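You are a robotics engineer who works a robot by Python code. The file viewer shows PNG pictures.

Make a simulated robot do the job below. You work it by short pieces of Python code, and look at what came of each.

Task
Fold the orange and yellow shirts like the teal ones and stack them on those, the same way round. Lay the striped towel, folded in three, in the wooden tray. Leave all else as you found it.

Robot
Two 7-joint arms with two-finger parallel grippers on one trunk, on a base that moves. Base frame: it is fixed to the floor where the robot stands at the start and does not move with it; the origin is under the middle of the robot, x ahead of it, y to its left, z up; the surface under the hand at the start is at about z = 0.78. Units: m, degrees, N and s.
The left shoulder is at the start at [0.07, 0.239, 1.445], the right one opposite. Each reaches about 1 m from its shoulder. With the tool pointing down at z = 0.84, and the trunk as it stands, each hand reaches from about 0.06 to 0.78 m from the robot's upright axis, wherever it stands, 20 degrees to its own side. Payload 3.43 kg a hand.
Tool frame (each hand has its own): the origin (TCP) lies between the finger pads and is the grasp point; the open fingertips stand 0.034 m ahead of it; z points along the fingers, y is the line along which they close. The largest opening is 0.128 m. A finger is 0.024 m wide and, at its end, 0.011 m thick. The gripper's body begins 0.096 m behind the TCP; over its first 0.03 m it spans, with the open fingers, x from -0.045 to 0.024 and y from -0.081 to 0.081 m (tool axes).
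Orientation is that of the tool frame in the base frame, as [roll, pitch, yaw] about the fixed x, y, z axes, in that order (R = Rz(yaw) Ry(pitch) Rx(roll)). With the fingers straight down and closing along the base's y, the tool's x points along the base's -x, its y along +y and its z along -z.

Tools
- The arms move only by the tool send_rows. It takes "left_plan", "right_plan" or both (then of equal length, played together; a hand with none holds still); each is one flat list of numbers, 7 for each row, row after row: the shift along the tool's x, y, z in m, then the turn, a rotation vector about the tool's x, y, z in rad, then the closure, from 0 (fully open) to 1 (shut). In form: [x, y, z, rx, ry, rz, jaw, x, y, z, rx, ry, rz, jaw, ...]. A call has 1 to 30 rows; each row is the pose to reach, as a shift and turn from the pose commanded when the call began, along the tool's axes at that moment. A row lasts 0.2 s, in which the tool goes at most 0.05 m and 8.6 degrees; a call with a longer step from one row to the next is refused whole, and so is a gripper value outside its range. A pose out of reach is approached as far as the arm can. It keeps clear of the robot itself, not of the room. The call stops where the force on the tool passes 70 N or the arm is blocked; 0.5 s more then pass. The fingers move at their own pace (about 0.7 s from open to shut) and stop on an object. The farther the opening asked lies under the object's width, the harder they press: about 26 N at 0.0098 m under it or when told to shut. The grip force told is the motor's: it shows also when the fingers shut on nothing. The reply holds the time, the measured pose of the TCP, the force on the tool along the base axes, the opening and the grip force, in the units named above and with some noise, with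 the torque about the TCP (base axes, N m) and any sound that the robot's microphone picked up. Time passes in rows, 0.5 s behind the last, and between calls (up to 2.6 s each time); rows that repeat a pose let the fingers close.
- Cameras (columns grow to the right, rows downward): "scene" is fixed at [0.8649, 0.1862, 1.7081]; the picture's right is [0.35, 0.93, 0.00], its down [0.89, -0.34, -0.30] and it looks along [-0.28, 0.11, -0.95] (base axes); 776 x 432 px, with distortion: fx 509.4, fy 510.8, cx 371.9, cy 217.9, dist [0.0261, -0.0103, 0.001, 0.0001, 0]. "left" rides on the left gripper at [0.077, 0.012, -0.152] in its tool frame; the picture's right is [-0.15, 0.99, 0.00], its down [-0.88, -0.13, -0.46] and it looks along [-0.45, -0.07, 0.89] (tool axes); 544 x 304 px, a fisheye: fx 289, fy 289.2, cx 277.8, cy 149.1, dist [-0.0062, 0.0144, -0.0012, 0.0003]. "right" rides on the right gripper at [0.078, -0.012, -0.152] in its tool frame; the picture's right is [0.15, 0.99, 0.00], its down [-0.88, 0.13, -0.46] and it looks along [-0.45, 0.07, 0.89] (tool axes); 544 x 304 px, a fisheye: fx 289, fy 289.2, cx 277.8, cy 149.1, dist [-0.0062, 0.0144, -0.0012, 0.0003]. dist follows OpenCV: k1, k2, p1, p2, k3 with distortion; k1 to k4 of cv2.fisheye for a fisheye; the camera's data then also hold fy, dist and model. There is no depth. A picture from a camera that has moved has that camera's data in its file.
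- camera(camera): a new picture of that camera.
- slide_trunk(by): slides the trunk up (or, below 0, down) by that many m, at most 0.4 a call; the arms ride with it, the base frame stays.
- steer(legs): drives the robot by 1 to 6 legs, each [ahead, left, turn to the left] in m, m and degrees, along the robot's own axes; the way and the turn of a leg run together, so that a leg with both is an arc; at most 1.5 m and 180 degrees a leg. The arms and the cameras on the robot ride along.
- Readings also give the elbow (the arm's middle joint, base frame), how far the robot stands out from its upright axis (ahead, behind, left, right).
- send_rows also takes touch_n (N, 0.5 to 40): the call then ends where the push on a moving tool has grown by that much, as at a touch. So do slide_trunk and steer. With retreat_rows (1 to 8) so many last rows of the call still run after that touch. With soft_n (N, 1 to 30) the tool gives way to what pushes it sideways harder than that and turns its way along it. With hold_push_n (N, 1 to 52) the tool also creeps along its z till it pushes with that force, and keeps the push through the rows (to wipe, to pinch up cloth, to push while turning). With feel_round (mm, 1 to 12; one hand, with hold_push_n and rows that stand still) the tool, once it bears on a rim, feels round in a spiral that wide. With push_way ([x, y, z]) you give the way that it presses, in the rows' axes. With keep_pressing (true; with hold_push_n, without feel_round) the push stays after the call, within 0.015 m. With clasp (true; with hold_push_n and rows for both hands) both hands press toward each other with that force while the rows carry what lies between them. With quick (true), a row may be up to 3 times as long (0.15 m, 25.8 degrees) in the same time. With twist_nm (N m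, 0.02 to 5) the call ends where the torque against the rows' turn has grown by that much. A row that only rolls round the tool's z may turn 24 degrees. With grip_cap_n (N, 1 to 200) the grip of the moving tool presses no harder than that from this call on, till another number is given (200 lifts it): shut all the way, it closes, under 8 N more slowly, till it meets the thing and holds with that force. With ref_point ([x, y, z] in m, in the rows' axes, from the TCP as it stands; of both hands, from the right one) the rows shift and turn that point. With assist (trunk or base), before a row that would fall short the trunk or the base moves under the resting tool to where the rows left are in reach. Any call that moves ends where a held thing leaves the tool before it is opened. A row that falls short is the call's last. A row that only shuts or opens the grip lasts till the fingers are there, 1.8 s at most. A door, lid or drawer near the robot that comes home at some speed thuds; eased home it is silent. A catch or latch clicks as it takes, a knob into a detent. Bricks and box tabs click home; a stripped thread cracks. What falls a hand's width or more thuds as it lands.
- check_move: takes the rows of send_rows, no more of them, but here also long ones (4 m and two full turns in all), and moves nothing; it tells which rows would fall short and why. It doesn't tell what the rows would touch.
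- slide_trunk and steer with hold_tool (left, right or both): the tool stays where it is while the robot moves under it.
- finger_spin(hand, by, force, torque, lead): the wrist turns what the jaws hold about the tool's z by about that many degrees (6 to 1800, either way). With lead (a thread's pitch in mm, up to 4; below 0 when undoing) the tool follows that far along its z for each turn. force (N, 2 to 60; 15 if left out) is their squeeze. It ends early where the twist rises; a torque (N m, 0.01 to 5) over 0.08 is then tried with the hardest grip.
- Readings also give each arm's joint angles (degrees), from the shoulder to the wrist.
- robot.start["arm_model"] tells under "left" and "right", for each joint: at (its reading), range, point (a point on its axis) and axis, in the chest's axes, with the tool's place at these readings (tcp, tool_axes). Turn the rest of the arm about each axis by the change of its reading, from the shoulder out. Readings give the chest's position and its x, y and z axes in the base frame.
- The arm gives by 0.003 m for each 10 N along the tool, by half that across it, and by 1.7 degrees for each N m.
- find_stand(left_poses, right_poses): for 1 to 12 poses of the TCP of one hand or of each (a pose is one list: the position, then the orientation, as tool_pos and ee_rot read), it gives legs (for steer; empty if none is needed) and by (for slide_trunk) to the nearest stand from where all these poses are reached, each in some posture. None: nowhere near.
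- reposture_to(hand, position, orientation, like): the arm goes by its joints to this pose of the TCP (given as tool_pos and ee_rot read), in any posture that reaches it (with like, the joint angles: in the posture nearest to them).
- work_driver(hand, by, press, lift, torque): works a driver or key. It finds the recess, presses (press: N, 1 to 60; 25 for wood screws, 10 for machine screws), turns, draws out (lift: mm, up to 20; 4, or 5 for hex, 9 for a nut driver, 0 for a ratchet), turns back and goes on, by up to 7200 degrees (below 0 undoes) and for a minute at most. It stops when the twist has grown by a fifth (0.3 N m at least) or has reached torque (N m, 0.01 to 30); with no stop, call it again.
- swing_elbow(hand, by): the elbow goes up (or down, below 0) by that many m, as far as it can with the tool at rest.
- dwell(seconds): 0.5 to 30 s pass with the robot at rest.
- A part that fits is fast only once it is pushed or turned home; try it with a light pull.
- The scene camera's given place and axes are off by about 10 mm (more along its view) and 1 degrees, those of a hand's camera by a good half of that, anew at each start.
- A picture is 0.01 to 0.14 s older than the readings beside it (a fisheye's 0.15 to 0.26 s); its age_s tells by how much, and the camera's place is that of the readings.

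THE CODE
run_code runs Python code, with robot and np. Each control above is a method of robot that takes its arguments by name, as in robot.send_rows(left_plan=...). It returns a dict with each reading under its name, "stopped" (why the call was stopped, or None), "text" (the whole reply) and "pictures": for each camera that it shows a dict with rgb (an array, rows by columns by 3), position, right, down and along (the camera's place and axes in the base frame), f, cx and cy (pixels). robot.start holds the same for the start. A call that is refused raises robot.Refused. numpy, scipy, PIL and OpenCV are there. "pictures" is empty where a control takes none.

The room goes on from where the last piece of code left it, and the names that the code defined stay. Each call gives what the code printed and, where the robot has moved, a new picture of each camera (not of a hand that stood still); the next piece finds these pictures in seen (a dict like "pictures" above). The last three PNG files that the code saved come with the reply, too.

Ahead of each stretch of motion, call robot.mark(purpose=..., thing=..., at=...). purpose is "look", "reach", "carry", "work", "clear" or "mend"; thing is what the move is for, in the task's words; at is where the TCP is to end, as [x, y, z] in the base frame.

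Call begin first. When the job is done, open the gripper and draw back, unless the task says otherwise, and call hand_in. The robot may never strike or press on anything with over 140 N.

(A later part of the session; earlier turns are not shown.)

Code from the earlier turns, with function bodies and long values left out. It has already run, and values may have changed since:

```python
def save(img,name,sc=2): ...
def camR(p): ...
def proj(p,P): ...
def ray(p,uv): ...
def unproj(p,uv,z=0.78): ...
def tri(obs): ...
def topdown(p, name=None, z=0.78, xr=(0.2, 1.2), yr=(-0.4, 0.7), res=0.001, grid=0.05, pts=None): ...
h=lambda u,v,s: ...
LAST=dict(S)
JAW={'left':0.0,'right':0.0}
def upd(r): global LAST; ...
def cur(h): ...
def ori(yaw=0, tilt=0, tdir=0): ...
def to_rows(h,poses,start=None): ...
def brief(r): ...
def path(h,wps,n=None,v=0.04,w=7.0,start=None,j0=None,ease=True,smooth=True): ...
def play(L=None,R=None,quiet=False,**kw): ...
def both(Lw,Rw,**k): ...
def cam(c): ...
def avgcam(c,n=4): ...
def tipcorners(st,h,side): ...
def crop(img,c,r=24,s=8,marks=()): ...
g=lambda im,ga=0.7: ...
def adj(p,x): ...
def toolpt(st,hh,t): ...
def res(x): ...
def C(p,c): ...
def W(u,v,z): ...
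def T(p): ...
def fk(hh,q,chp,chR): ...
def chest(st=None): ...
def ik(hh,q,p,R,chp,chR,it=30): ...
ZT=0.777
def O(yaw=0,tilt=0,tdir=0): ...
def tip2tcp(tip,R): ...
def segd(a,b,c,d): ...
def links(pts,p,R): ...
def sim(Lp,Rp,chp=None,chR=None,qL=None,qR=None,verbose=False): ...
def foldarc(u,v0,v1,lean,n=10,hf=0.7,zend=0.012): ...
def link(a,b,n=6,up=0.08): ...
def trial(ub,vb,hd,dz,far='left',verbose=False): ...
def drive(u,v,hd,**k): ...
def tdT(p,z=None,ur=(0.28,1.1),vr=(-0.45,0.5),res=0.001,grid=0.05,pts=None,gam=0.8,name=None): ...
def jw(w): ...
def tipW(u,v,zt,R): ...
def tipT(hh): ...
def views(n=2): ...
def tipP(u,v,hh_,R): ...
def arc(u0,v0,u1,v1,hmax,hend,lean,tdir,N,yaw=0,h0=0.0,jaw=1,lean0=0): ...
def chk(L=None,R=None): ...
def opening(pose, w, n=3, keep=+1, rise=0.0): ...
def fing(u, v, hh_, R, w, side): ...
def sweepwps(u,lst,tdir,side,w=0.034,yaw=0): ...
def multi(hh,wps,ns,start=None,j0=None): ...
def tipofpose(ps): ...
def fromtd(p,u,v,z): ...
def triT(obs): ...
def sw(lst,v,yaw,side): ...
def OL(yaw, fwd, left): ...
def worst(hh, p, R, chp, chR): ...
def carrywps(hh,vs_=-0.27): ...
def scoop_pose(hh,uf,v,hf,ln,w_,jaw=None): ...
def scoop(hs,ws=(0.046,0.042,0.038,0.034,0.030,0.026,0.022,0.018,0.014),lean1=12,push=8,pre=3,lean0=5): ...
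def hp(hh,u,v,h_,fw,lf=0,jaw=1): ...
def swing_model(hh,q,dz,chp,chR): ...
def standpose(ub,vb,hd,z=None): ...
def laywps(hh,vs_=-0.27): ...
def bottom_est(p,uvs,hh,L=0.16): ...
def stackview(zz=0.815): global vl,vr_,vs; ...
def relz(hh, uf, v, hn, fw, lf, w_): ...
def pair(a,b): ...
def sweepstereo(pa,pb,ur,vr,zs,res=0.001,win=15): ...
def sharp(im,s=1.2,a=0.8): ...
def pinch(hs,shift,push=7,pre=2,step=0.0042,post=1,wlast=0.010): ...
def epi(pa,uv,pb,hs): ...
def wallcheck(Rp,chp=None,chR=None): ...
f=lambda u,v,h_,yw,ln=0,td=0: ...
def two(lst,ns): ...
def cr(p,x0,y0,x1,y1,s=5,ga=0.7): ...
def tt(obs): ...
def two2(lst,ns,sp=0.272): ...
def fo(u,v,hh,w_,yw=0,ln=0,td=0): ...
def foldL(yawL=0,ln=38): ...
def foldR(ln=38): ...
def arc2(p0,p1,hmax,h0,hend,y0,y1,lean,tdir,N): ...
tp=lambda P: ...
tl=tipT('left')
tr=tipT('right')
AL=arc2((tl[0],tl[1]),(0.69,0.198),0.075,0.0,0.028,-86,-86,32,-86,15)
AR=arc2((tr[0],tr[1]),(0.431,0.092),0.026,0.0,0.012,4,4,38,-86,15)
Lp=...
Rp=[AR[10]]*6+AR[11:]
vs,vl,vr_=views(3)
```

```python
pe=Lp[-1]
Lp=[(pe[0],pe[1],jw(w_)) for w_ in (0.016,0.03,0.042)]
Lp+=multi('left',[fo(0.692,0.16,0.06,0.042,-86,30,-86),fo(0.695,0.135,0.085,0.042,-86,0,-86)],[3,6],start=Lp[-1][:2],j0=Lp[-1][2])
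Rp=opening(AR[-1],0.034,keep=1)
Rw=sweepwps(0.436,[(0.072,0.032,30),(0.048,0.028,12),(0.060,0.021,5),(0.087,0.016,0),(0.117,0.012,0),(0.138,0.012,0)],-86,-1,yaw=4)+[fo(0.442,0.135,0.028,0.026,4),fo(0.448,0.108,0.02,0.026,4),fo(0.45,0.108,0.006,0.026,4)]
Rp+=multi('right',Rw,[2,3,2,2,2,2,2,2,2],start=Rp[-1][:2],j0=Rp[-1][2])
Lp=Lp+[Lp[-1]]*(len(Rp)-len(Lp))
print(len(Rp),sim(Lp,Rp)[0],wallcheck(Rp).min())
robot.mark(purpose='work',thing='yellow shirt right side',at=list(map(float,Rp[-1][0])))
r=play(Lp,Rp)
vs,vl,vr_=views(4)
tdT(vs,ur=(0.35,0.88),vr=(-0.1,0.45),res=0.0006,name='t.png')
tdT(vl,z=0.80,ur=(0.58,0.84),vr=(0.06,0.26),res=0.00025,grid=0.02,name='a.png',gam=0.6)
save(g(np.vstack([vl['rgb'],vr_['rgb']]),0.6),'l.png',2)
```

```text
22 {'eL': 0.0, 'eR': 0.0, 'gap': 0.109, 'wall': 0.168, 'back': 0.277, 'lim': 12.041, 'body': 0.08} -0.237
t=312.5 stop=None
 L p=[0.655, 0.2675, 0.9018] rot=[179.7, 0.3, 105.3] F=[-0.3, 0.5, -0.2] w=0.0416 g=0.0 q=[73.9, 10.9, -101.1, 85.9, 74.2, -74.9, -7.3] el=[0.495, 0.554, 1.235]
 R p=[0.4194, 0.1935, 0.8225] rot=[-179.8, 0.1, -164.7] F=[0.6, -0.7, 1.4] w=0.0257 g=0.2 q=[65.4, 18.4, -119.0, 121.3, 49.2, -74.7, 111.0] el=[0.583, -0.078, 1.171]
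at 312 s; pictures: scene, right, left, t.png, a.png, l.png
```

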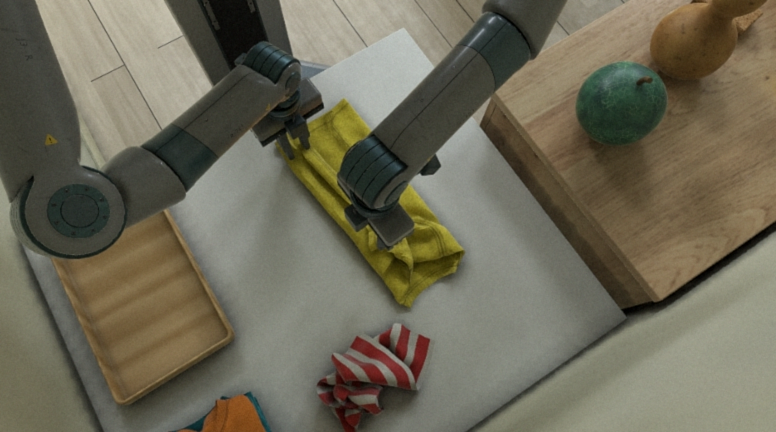

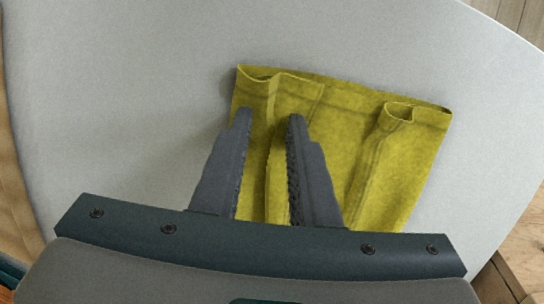

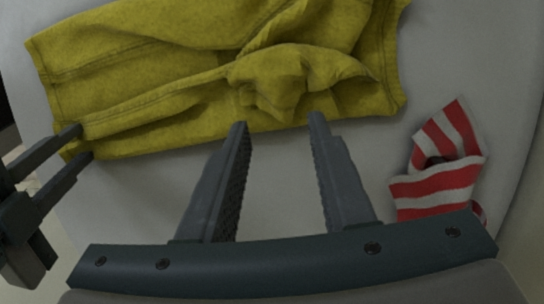

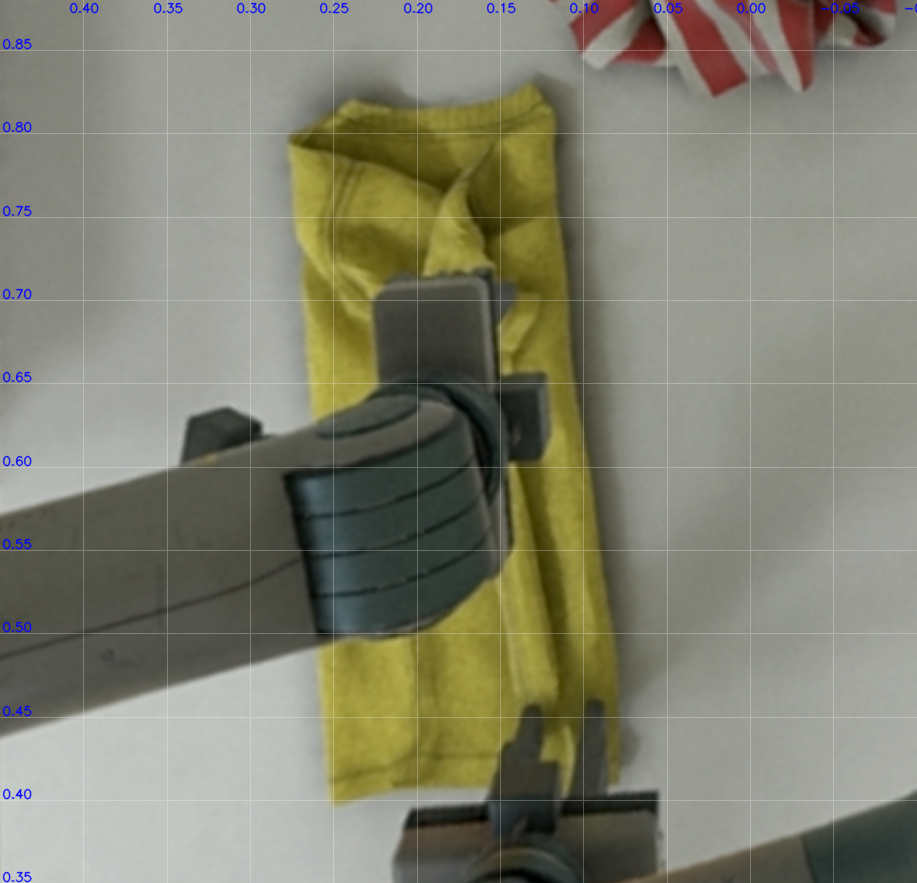

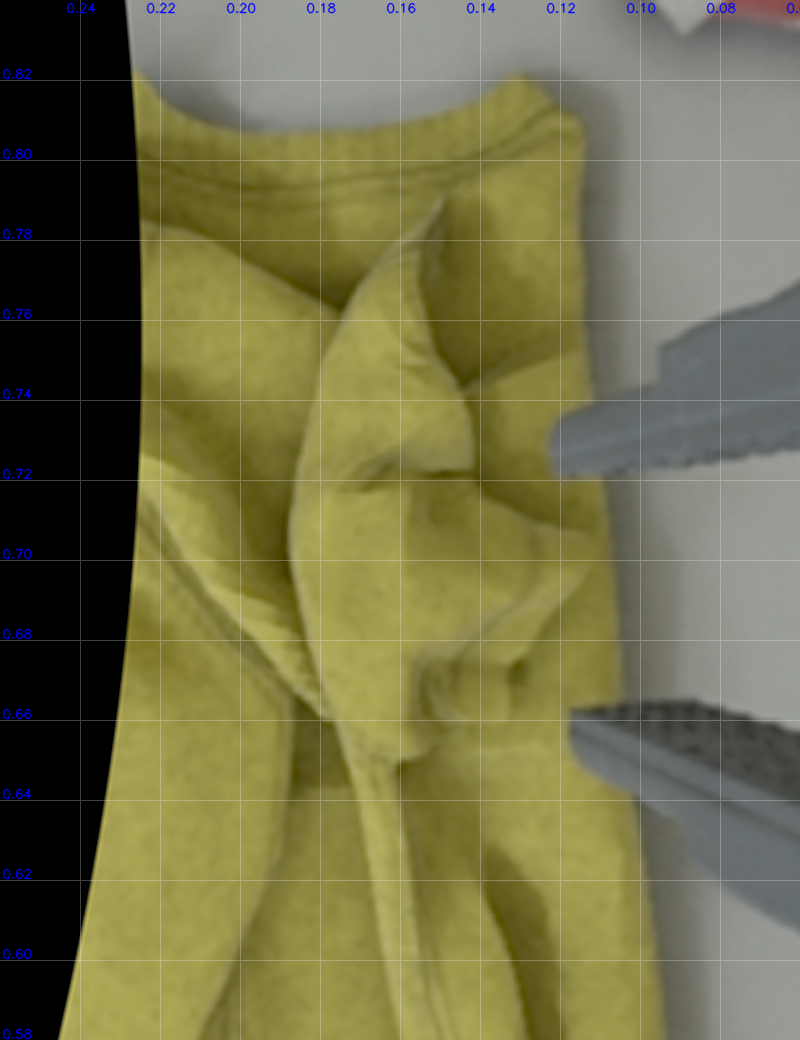

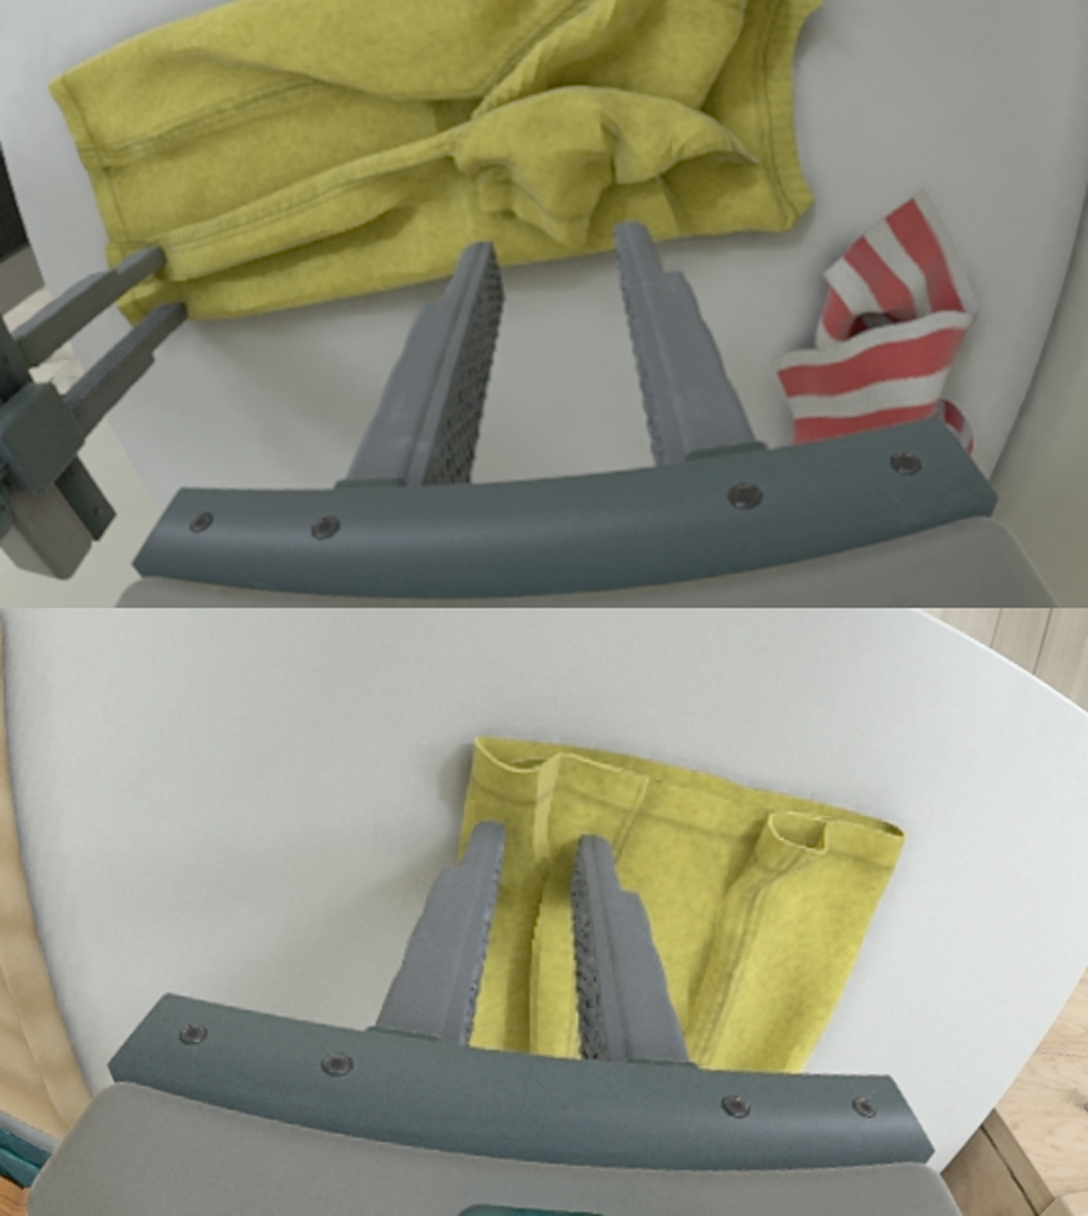

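```python
pa=fromtd(vl,0.705,0.1125,0.80); print(pa)
pb=fromtd(vs,0.702,0.127,ZT+0.001); print(pb)
print(triT([(vl,tuple(pa)),(vs,tuple(pb))]))
pa2=fromtd(vl,0.7225,0.142,0.80);pb2=fromtd(vs,0.72,0.154,ZT+0.001)
print(triT([(vl,tuple(pa2)),(vs,tuple(pb2))]))
save(sharp(cr(vs,345,205,425,290,10,0.7),4,1.0),'c.png',1)
save(sharp(cr(vl,215,30,395,140,7,0.55),3,1.0),'a.png',1)
```

```text
[290.30193313 122.14444   ]
[370.61611347 250.21339407]
(array([0.7073, 0.121 , 0.0356]), [array([ 2.9, -1.5]), array([-1.3, -0.9])])
(array([0.7238, 0.1472, 0.0304]), [array([ 2.7, -1.8]), array([-1.4, -0.7])])
at 312 s; pictures: c.png, a.png
```

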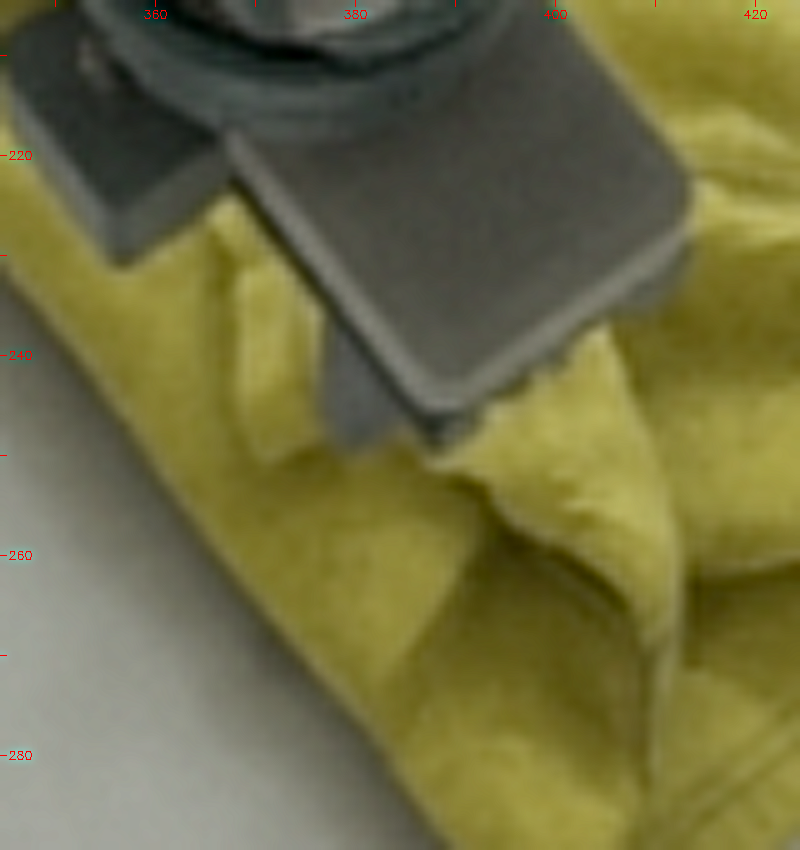

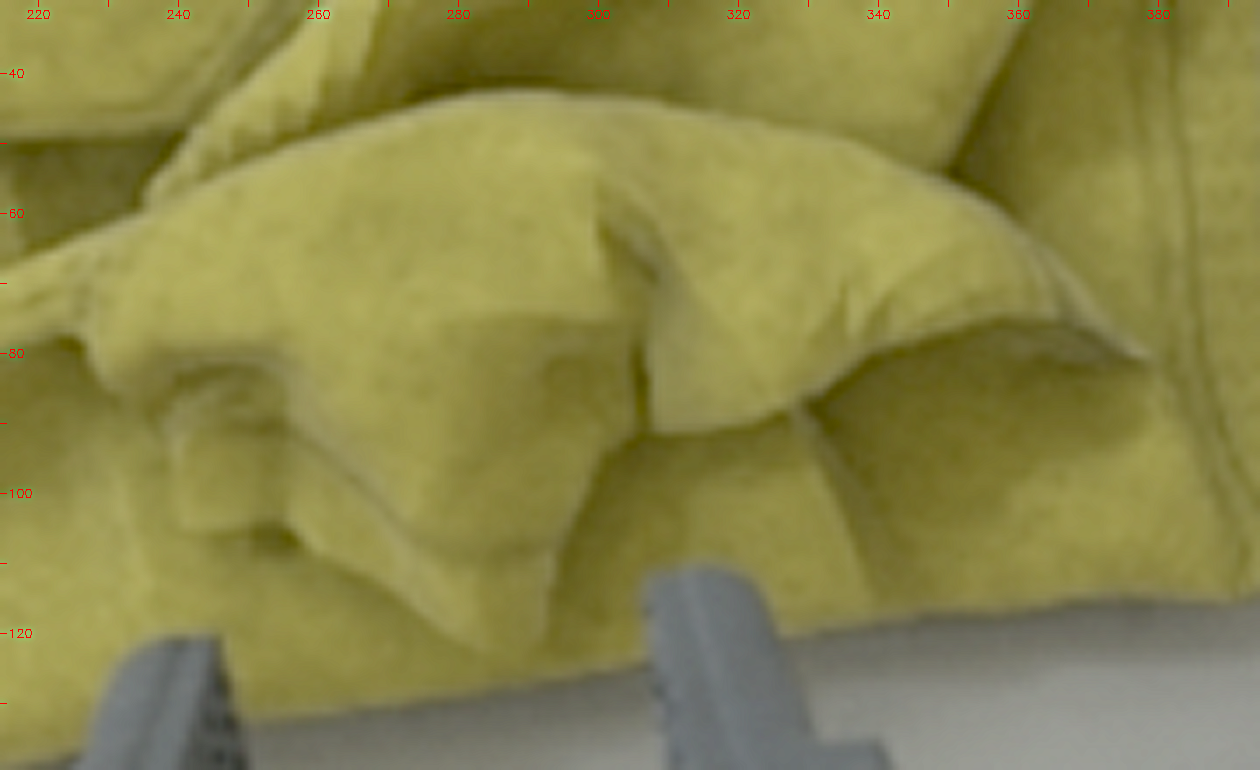

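```python
Lp=multi('left',[fo(0.70,0.116,0.05,0.04,-86),fo(0.70,0.117,0.019,0.04,-86)],[2,3])
Lp+=[fo(0.70,0.117,0.019,w_,-86) for w_ in (0.028,0.017,0.008)]+[f(0.70,0.117,0.019,-86)]
robot.mark(purpose='mend',thing='yellow shirt right sleeve',at=list(map(float,Lp[-1][0])))
r=play(Lp,None)
if LAST['left_gripper_width']>0.002:
    Lp=multi('left',[f(0.705,0.112,0.07,-86),f(0.712,0.075,0.105,-86),f(0.715,0.02,0.07,-86)],[3,3,3])
    print(sim(Lp,None)[0])
    r=play(Lp,None)
vs,vl,vr_=views(3)
tdT(vs,ur=(0.35,0.88),vr=(-0.1,0.45),res=0.0006,name='t.png')
save(g(np.vstack([vl['rgb'],vr_['rgb']]),0.6),'l.png',2)
```

```text
t=316.3 stop=None
 L p=[0.664, 0.2516, 0.8346] rot=[-179.5, -0.1, 105.4] F=[0.2, 0.5, 0.2] w=0.0033 g=26.1 q=[68.1, 6.3, -102.1, 74.8, 72.0, -71.2, -12.0] el=[0.489, 0.517, 1.192]
 R p=[0.4193, 0.1935, 0.8224] rot=[-179.9, 0.1, -164.7] F=[0.5, 0.1, 1.3] w=0.0257 g=0.0 q=[65.4, 18.4, -119.0, 121.3, 49.2, -74.7, 111.0] el=[0.583, -0.078, 1.171]
{'eL': 0.0, 'eR': 0.0, 'gap': 0.11, 'wall': 0.177, 'back': 0.257, 'lim': 17.05, 'body': 0.107}
t=319.1 stop=None
 L p=[0.6965, 0.1595, 0.887] rot=[179.6, 0.0, 105.4] F=[-0.1, -0.1, 0.3] w=0.0033 g=25.6 q=[71.7, -5.8, -100.2, 64.2, 76.1, -74.8, -12.3] el=[0.511, 0.43, 1.221]
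 R p=[0.4194, 0.1931, 0.8223] rot=[-179.9, 0.1, -164.7] F=[0.9, -0.6, 1.8] w=0.0257 g=0.0 q=[65.3, 18.4, -119.0, 121.3, 49.1, -74.6, 111.0] el=[0.583, -0.078, 1.171]
at 319 s; pictures: scene, left, t.png, l.png
```

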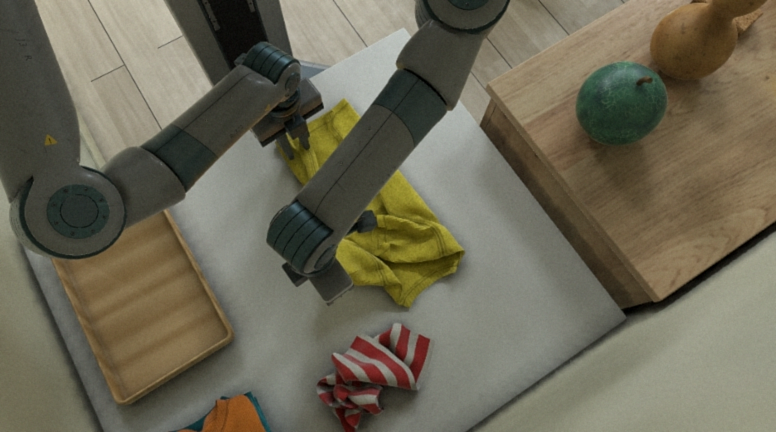

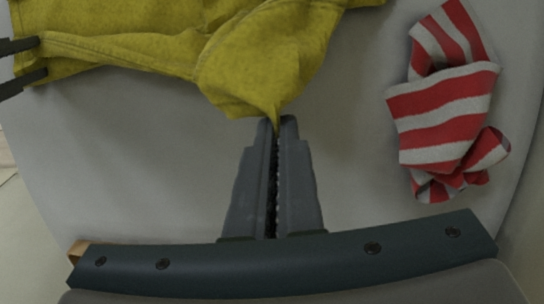

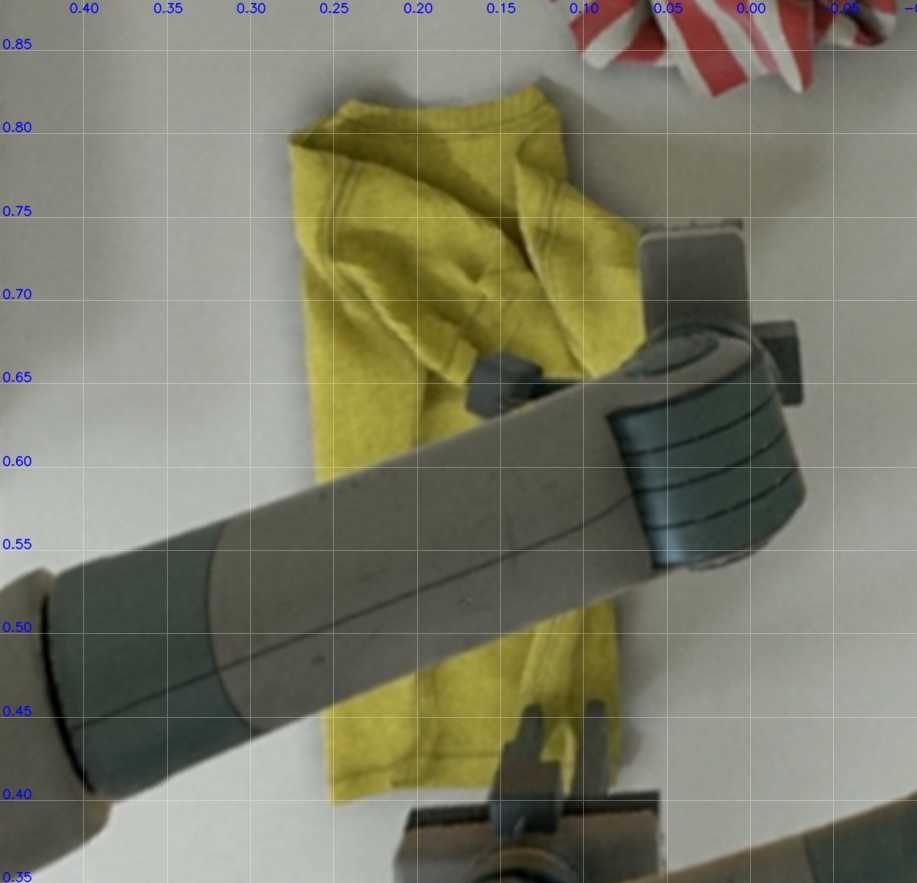

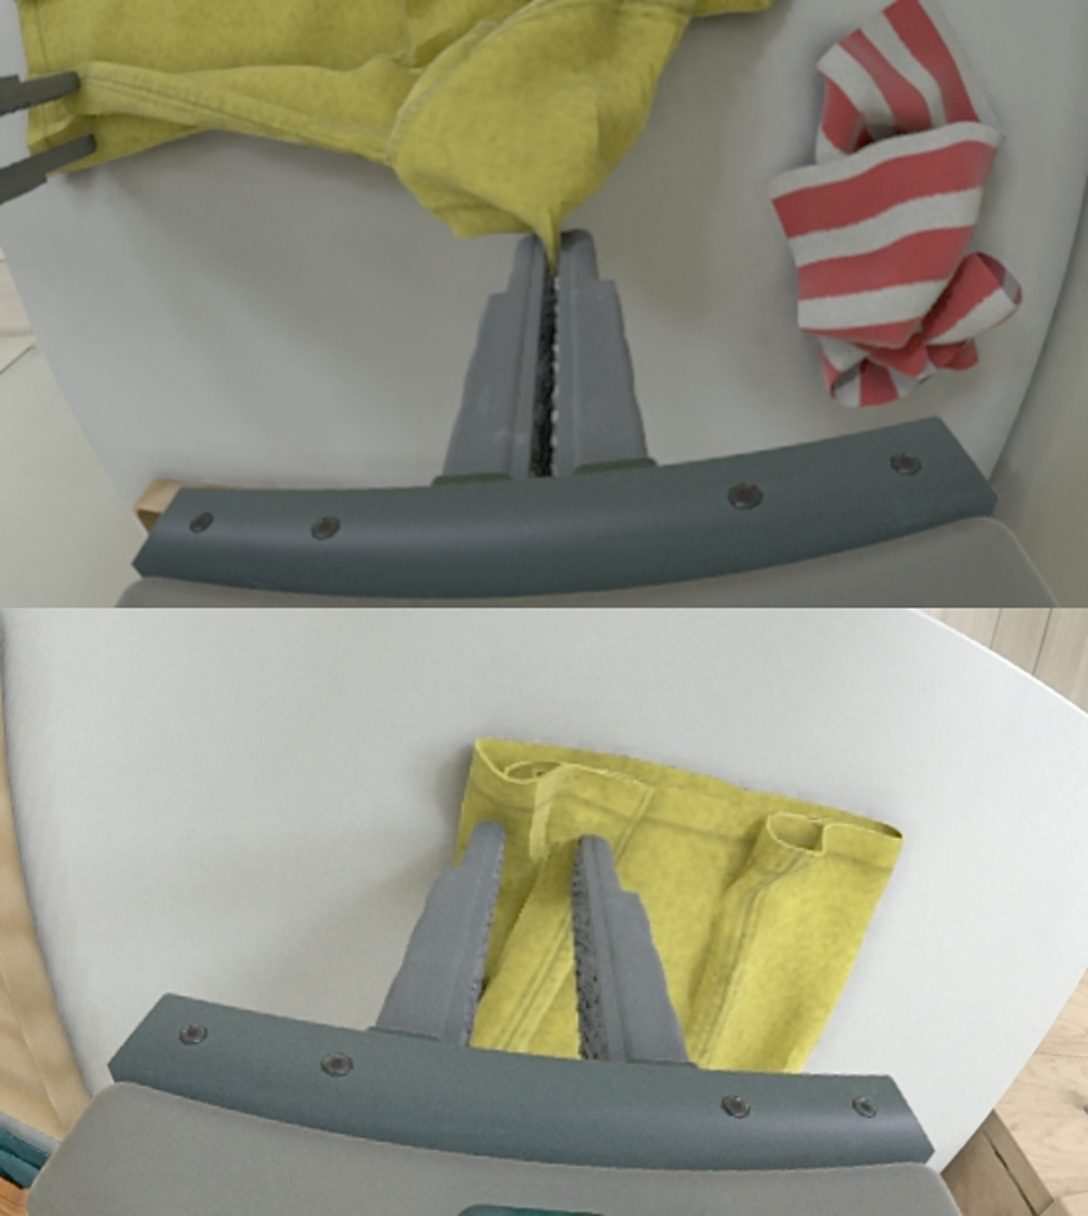

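```python
Lp=multi('left',[f(0.72,-0.012,0.082,-86),f(0.722,-0.034,0.045,-86)],[3,3])
print(sim(Lp,None)[0])
r=play(Lp,None)
vs,vl,vr_=views(3)
tdT(vs,ur=(0.35,0.88),vr=(-0.1,0.45),res=0.0006,name='t.png')
save(g(np.vstack([vl['rgb'],vr_['rgb']]),0.6),'l.png',2)
```

```text
{'eL': 0.0, 'eR': 0.0, 'gap': 0.092, 'wall': 0.176, 'back': 0.25, 'lim': 6.608, 'body': 0.106}
t=320.9 stop=None
 L p=[0.7143, 0.1091, 0.8614] rot=[179.8, -0.1, 105.4] F=[-0.3, 0.2, 0.3] w=0.0033 g=25.5 q=[68.0, -15.9, -99.3, 46.4, 75.8, -73.4, -19.8] el=[0.498, 0.352, 1.203]
 R p=[0.4194, 0.1932, 0.8223] rot=[-179.9, 0.1, -164.7] F=[0.7, -0.5, 1.6] w=0.0257 g=0.2 q=[65.3, 18.3, -119.0, 121.2, 49.1, -74.7, 111.0] el=[0.583, -0.077, 1.171]
at 321 s; pictures: scene, left, t.png, l.png
```

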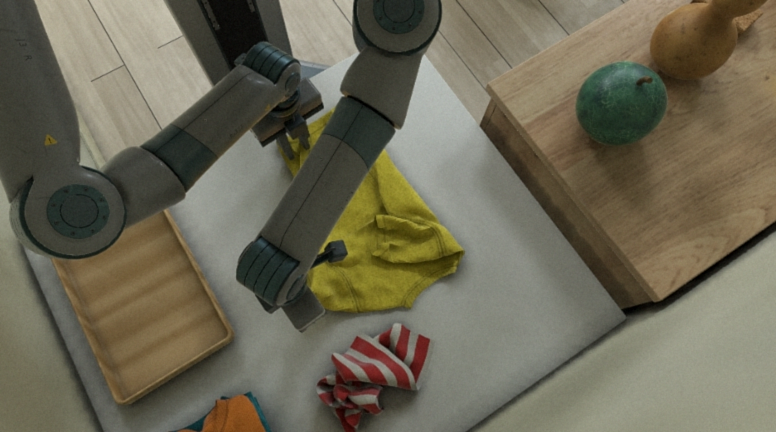

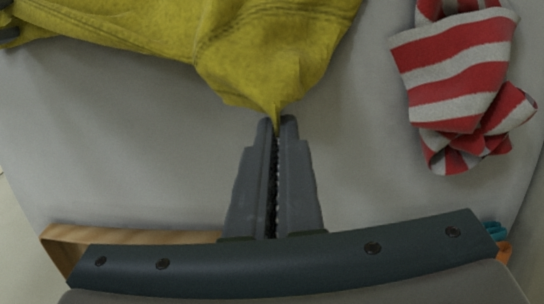

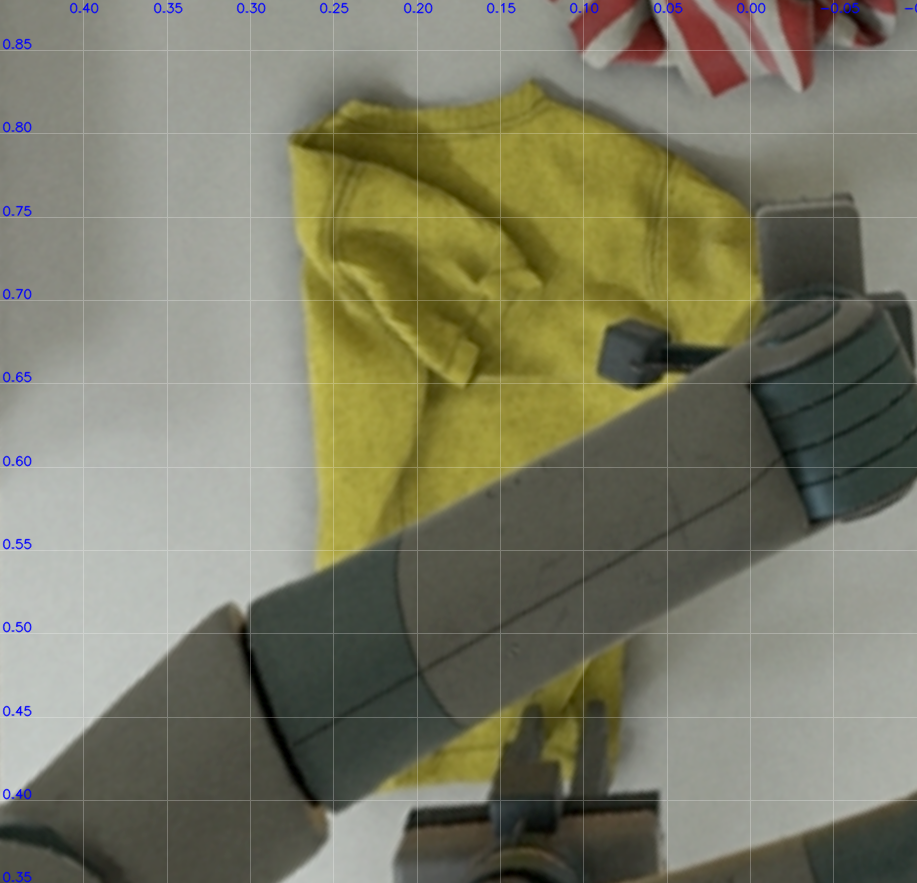

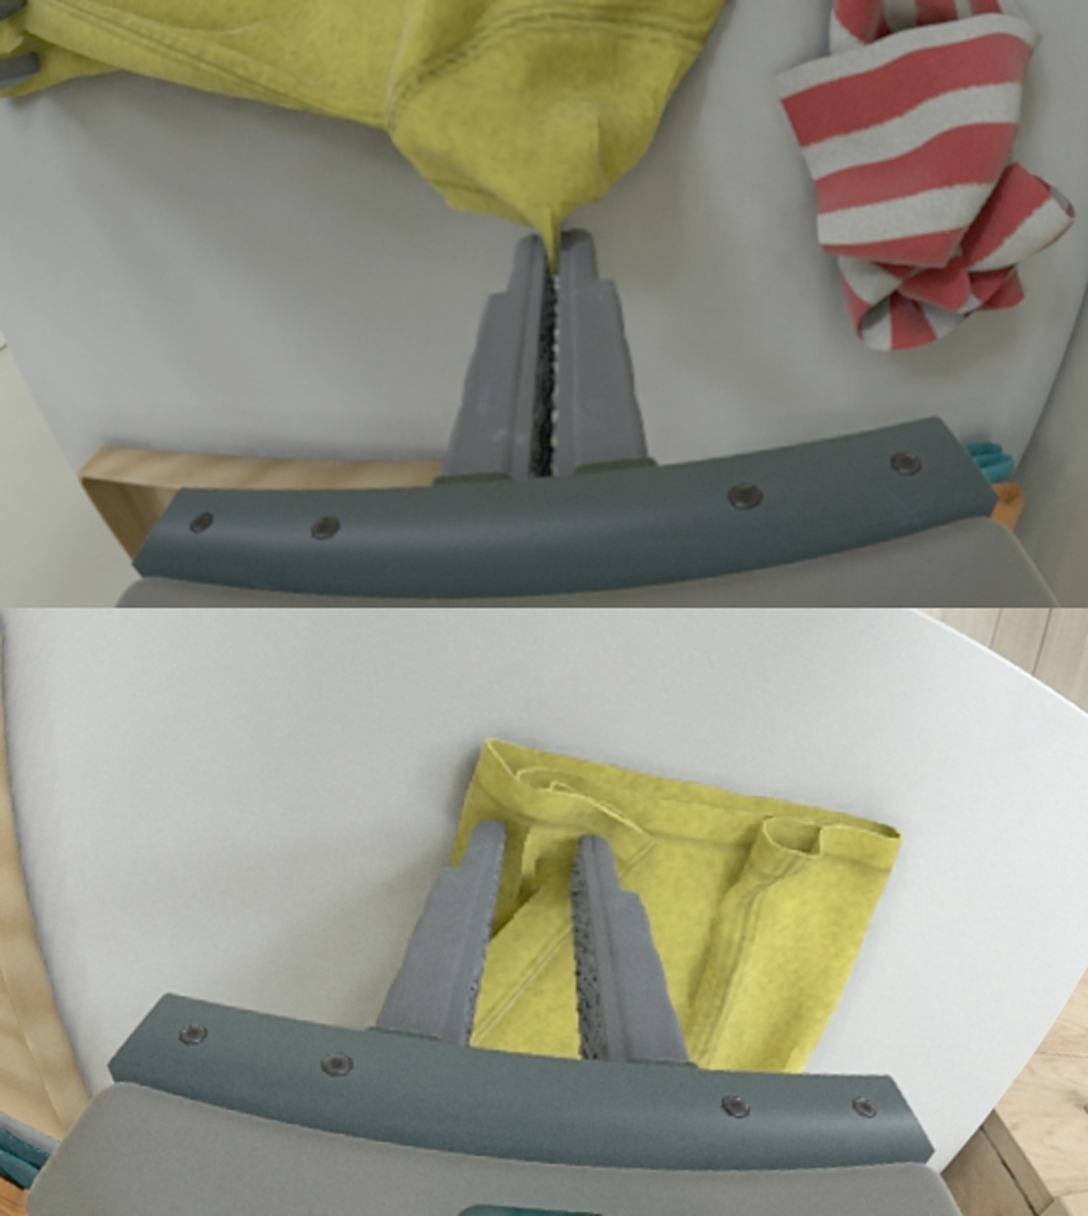

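```python
Lp=multi('left',[f(0.72,0.015,0.082,-86,12,-86),f(0.715,0.08,0.088,-86,26,-86),f(0.708,0.135,0.055,-86,38,-86)],[3,3,4])
print(sim(Lp,None)[0])
robot.mark(purpose='work',thing='yellow shirt right side',at=list(map(float,Lp[-1][0])))
r=play(Lp,None)
vs,vl,vr_=views(3)
tdT(vs,ur=(0.35,0.88),vr=(-0.1,0.45),res=0.0006,name='t.png')
save(g(np.vstack([vl['rgb'],vr_['rgb']]),0.6),'l.png',2)
```

```text
{'eL': 0.0, 'eR': 0.0, 'gap': 0.115, 'wall': 0.177, 'back': 0.252, 'lim': 13.404, 'body': 0.106}
t=324.0 stop=None
 L p=[0.6629, 0.2918, 0.8642] rot=[-179.7, 38.0, 105.3] F=[-0.6, -0.1, 0.0] w=0.0033 g=26.1 q=[57.7, 28.6, -87.8, 87.6, 83.6, -42.5, -35.9] el=[0.395, 0.663, 1.15]
 R p=[0.4197, 0.1945, 0.8226] rot=[-179.8, 0.0, -164.7] F=[-0.5, -1.1, 1.3] w=0.0257 g=0.2 q=[65.5, 18.4, -118.9, 121.3, 49.4, -74.7, 110.9] el=[0.583, -0.078, 1.171]
at 324 s; pictures: scene, left, t.png, l.png
```

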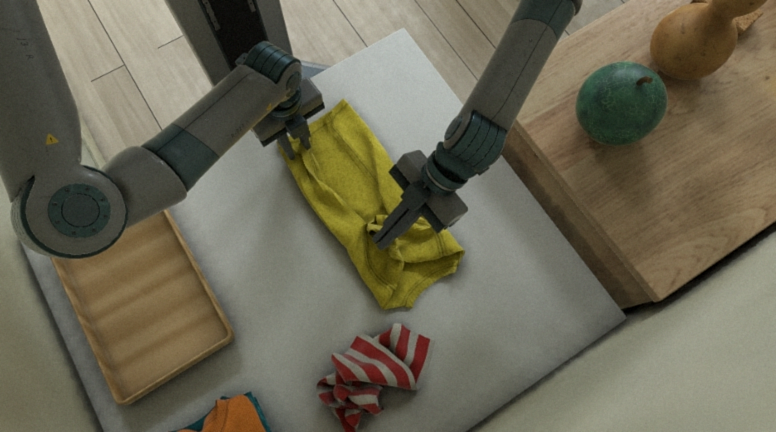

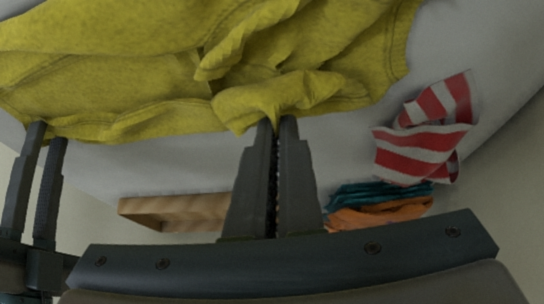

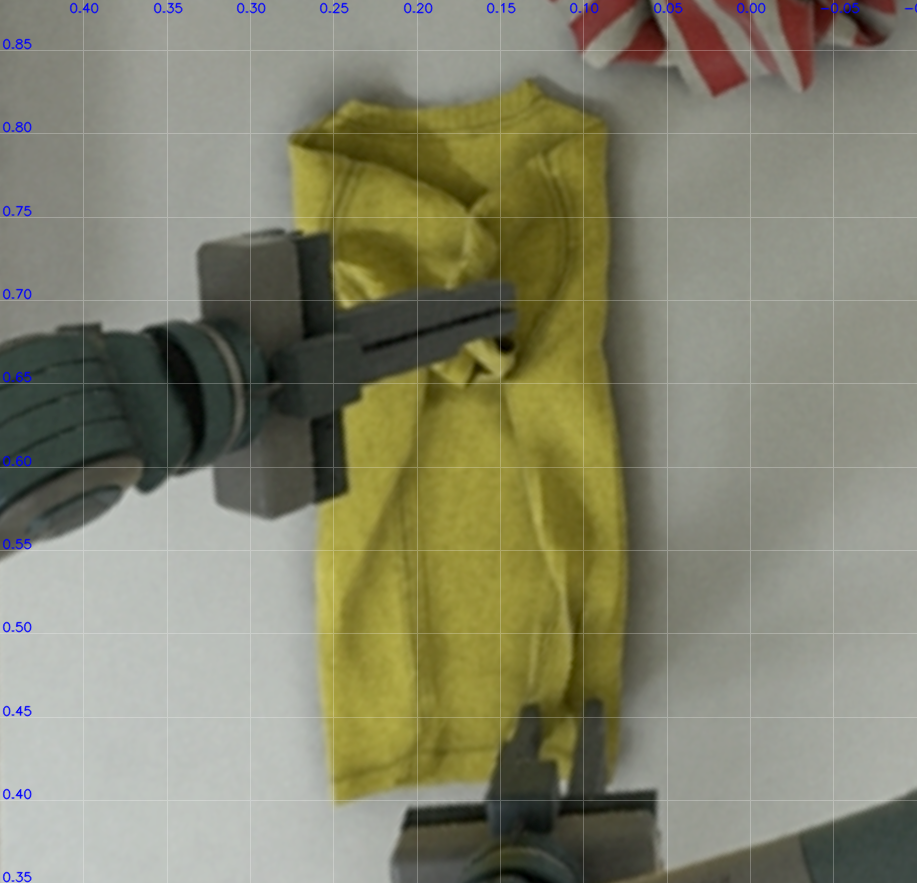

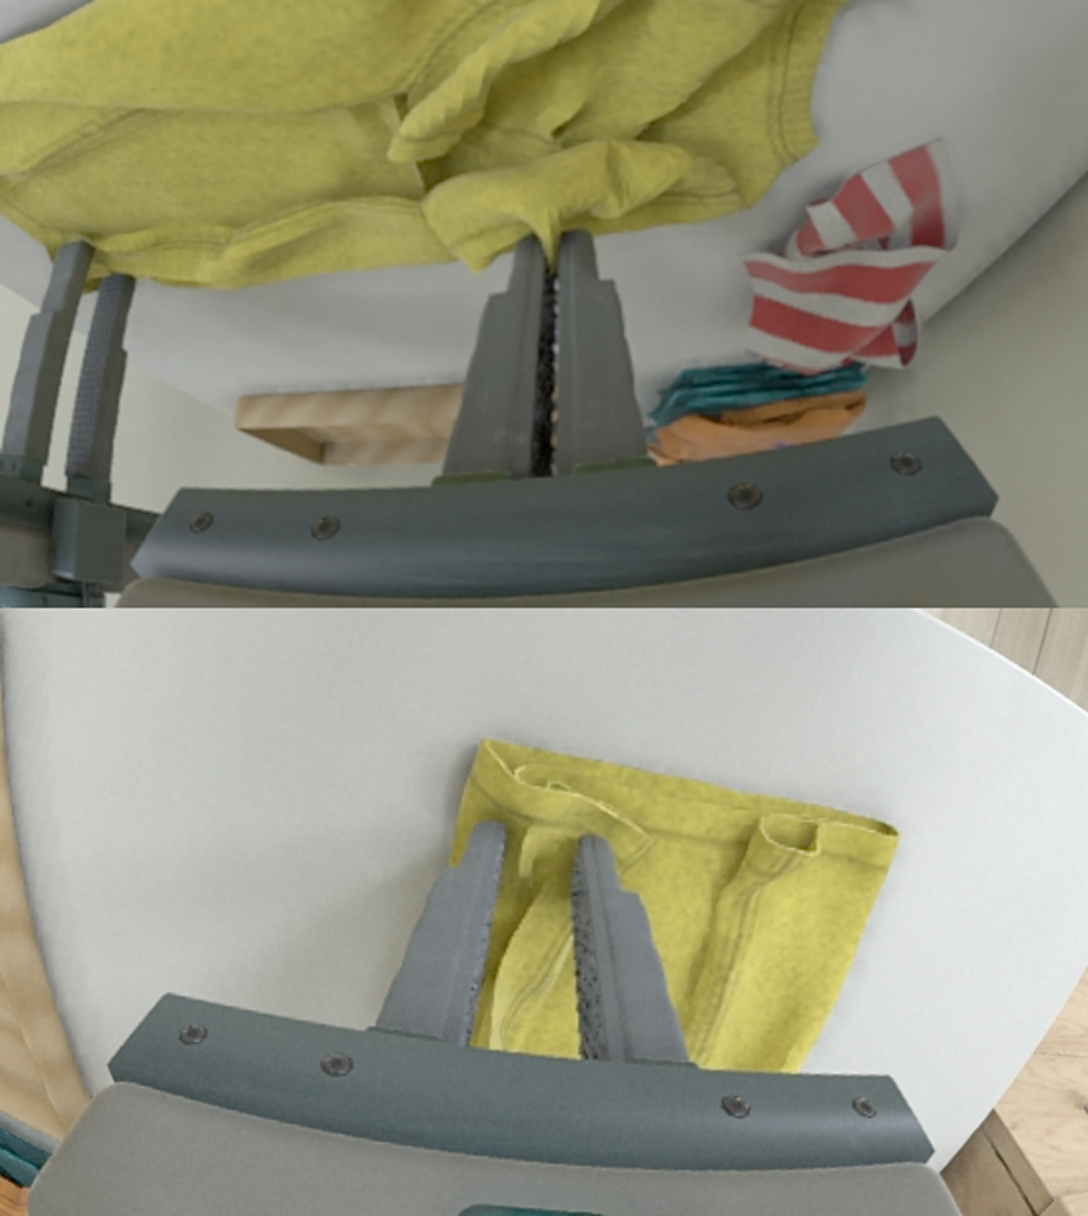

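```python
Lp=multi('left',[f(0.706,0.152,0.04,-86,40,-86),f(0.705,0.162,0.026,-86,40,-86)],[2,2])
pe=Lp[-1]
Lp+=[(pe[0],pe[1],jw(w_)) for w_ in (0.014,0.026,0.036)]
Lp+=multi('left',[fo(0.707,0.19,0.055,0.036,-86,34,-86),fo(0.75,0.262,0.075,0.036,-86,2,-86)],[2,6],start=Lp[-1][:2],j0=Lp[-1][2])
c=cur('right'); hold=(c[0],c[1],JAW['right'])
Rp=[hold]*7+multi('right',[fo(0.452,0.106,0.04,0.03,8),fo(0.53,0.085,0.08,0.036,46)],[2,6])
print(len(Lp),len(Rp),sim(Lp,Rp)[0],wallcheck(Rp).min())
r=play(Lp,Rp)
vs,vl,vr_=views(3)
tdT(vs,ur=(0.35,0.88),vr=(-0.1,0.45),res=0.0006,name='t.png')
save(g(np.vstack([vl['rgb'],vr_['rgb']]),0.6),'l.png',2)
```

```text
15 15 {'eL': 0.0, 'eR': 0.0, 'gap': 0.133, 'wall': 0.164, 'back': 0.223, 'lim': 18.344, 'body': 0.111} -0.253
t=342.6 stop=None
 L p=[0.6838, 0.4042, 0.8909] rot=[179.9, 2.3, 105.2] F=[0.3, 0.2, 0.3] w=0.0363 g=0.0 q=[72.5, 24.2, -97.9, 83.8, 75.8, -71.5, -23.4] el=[0.452, 0.644, 1.233]
 R p=[0.5026, 0.1866, 0.897] rot=[180.0, 0.4, -122.8] F=[0.0, -0.9, 0.5] w=0.0360 g=0.0 q=[83.8, 20.3, -123.4, 121.6, 63.6, -63.8, 63.4] el=[0.621, -0.086, 1.296]
at 343 s; pictures: scene, right, left, t.png, l.png
```

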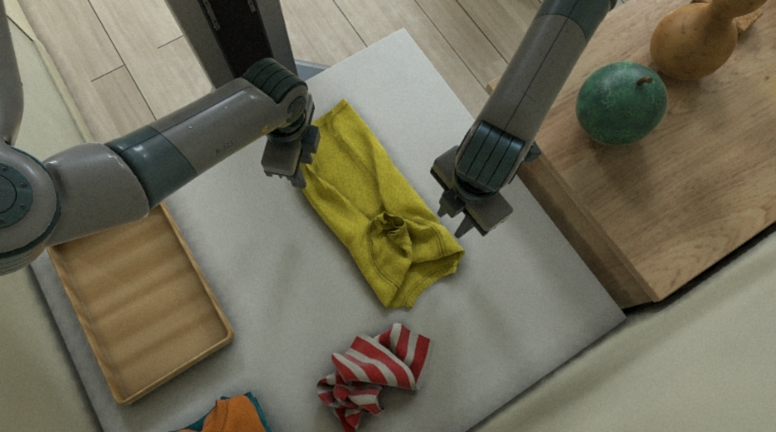

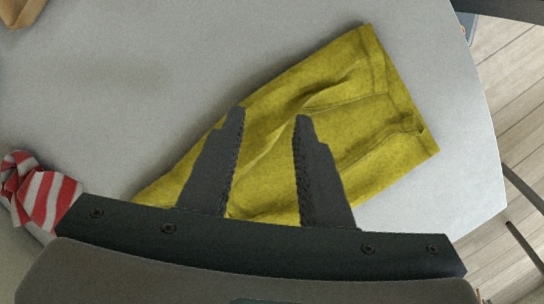

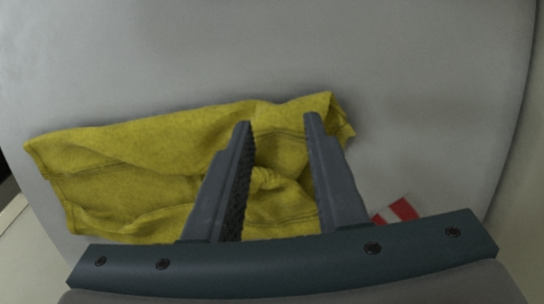

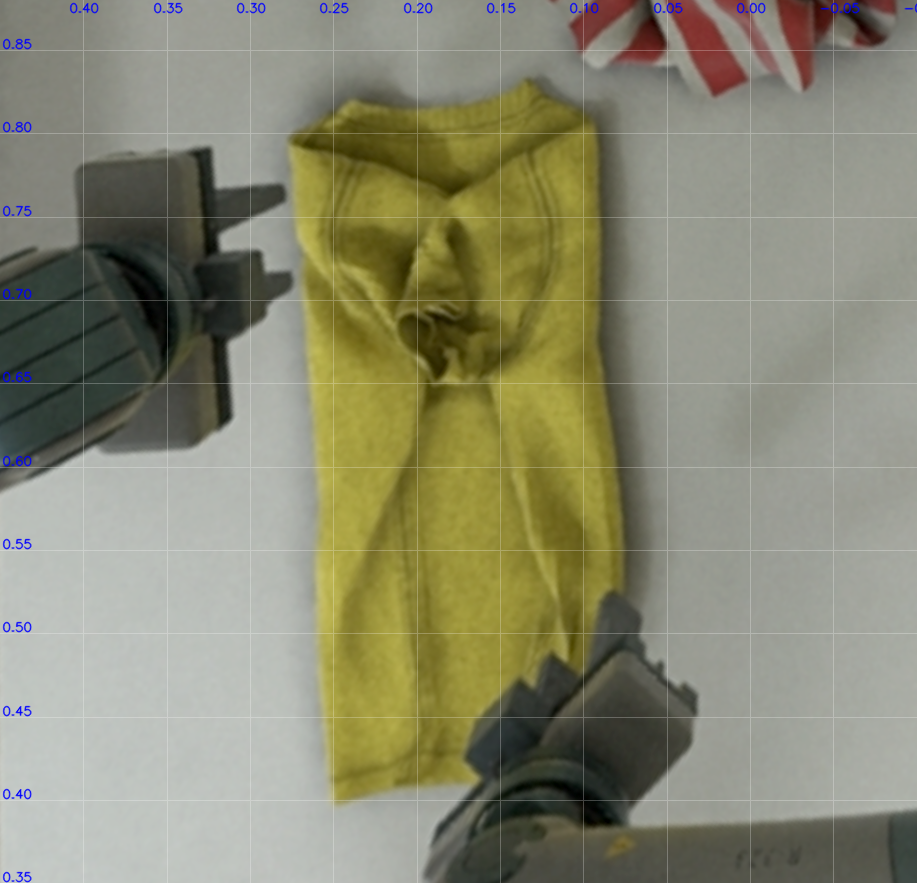

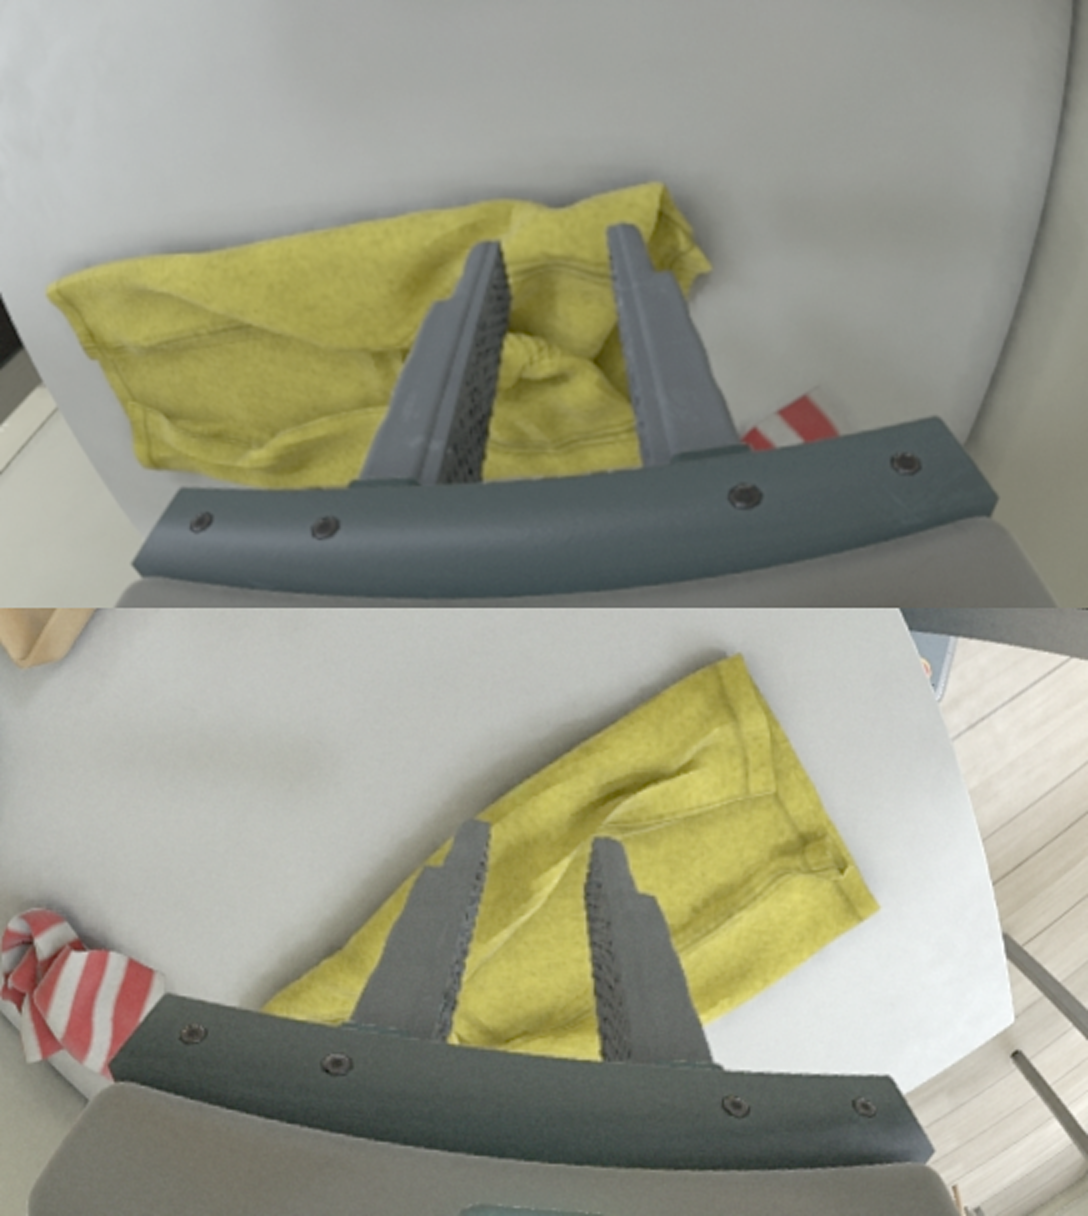

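```python
Lw=[fo(0.70,0.16,0.078,0.026,-86),fo(0.69,0.145,0.045,0.026,-86),fo(0.69,0.175,0.032,0.026,-86),fo(0.69,0.208,0.018,0.026,-86),fo(0.70,0.22,0.045,0.03,-86),fo(0.765,0.256,0.05,0.036,-86)]
Lp=multi('left',Lw,[4,2,2,3,2,4])
c=cur('right'); hold=(c[0],c[1],JAW['right'])
Rp=multi('right',[fo(0.55,0.06,0.082,0.036,70),fo(0.66,0.045,0.08,0.036,90),fo(0.777,0.108,0.05,0.036,94)],[8,5,4])
print(len(Lp),len(Rp),sim(Lp,Rp,verbose=False)[0],wallcheck(Rp).min()); chk(Lp,Rp)
```

```text
17 17 {'eL': 0.0, 'eR': 0.0, 'gap': 0.029, 'wall': 0.154, 'back': 0.197, 'lim': 16.664, 'body': 0.222} -0.276
every row is in reach
at 343 s; pictures: scene
```

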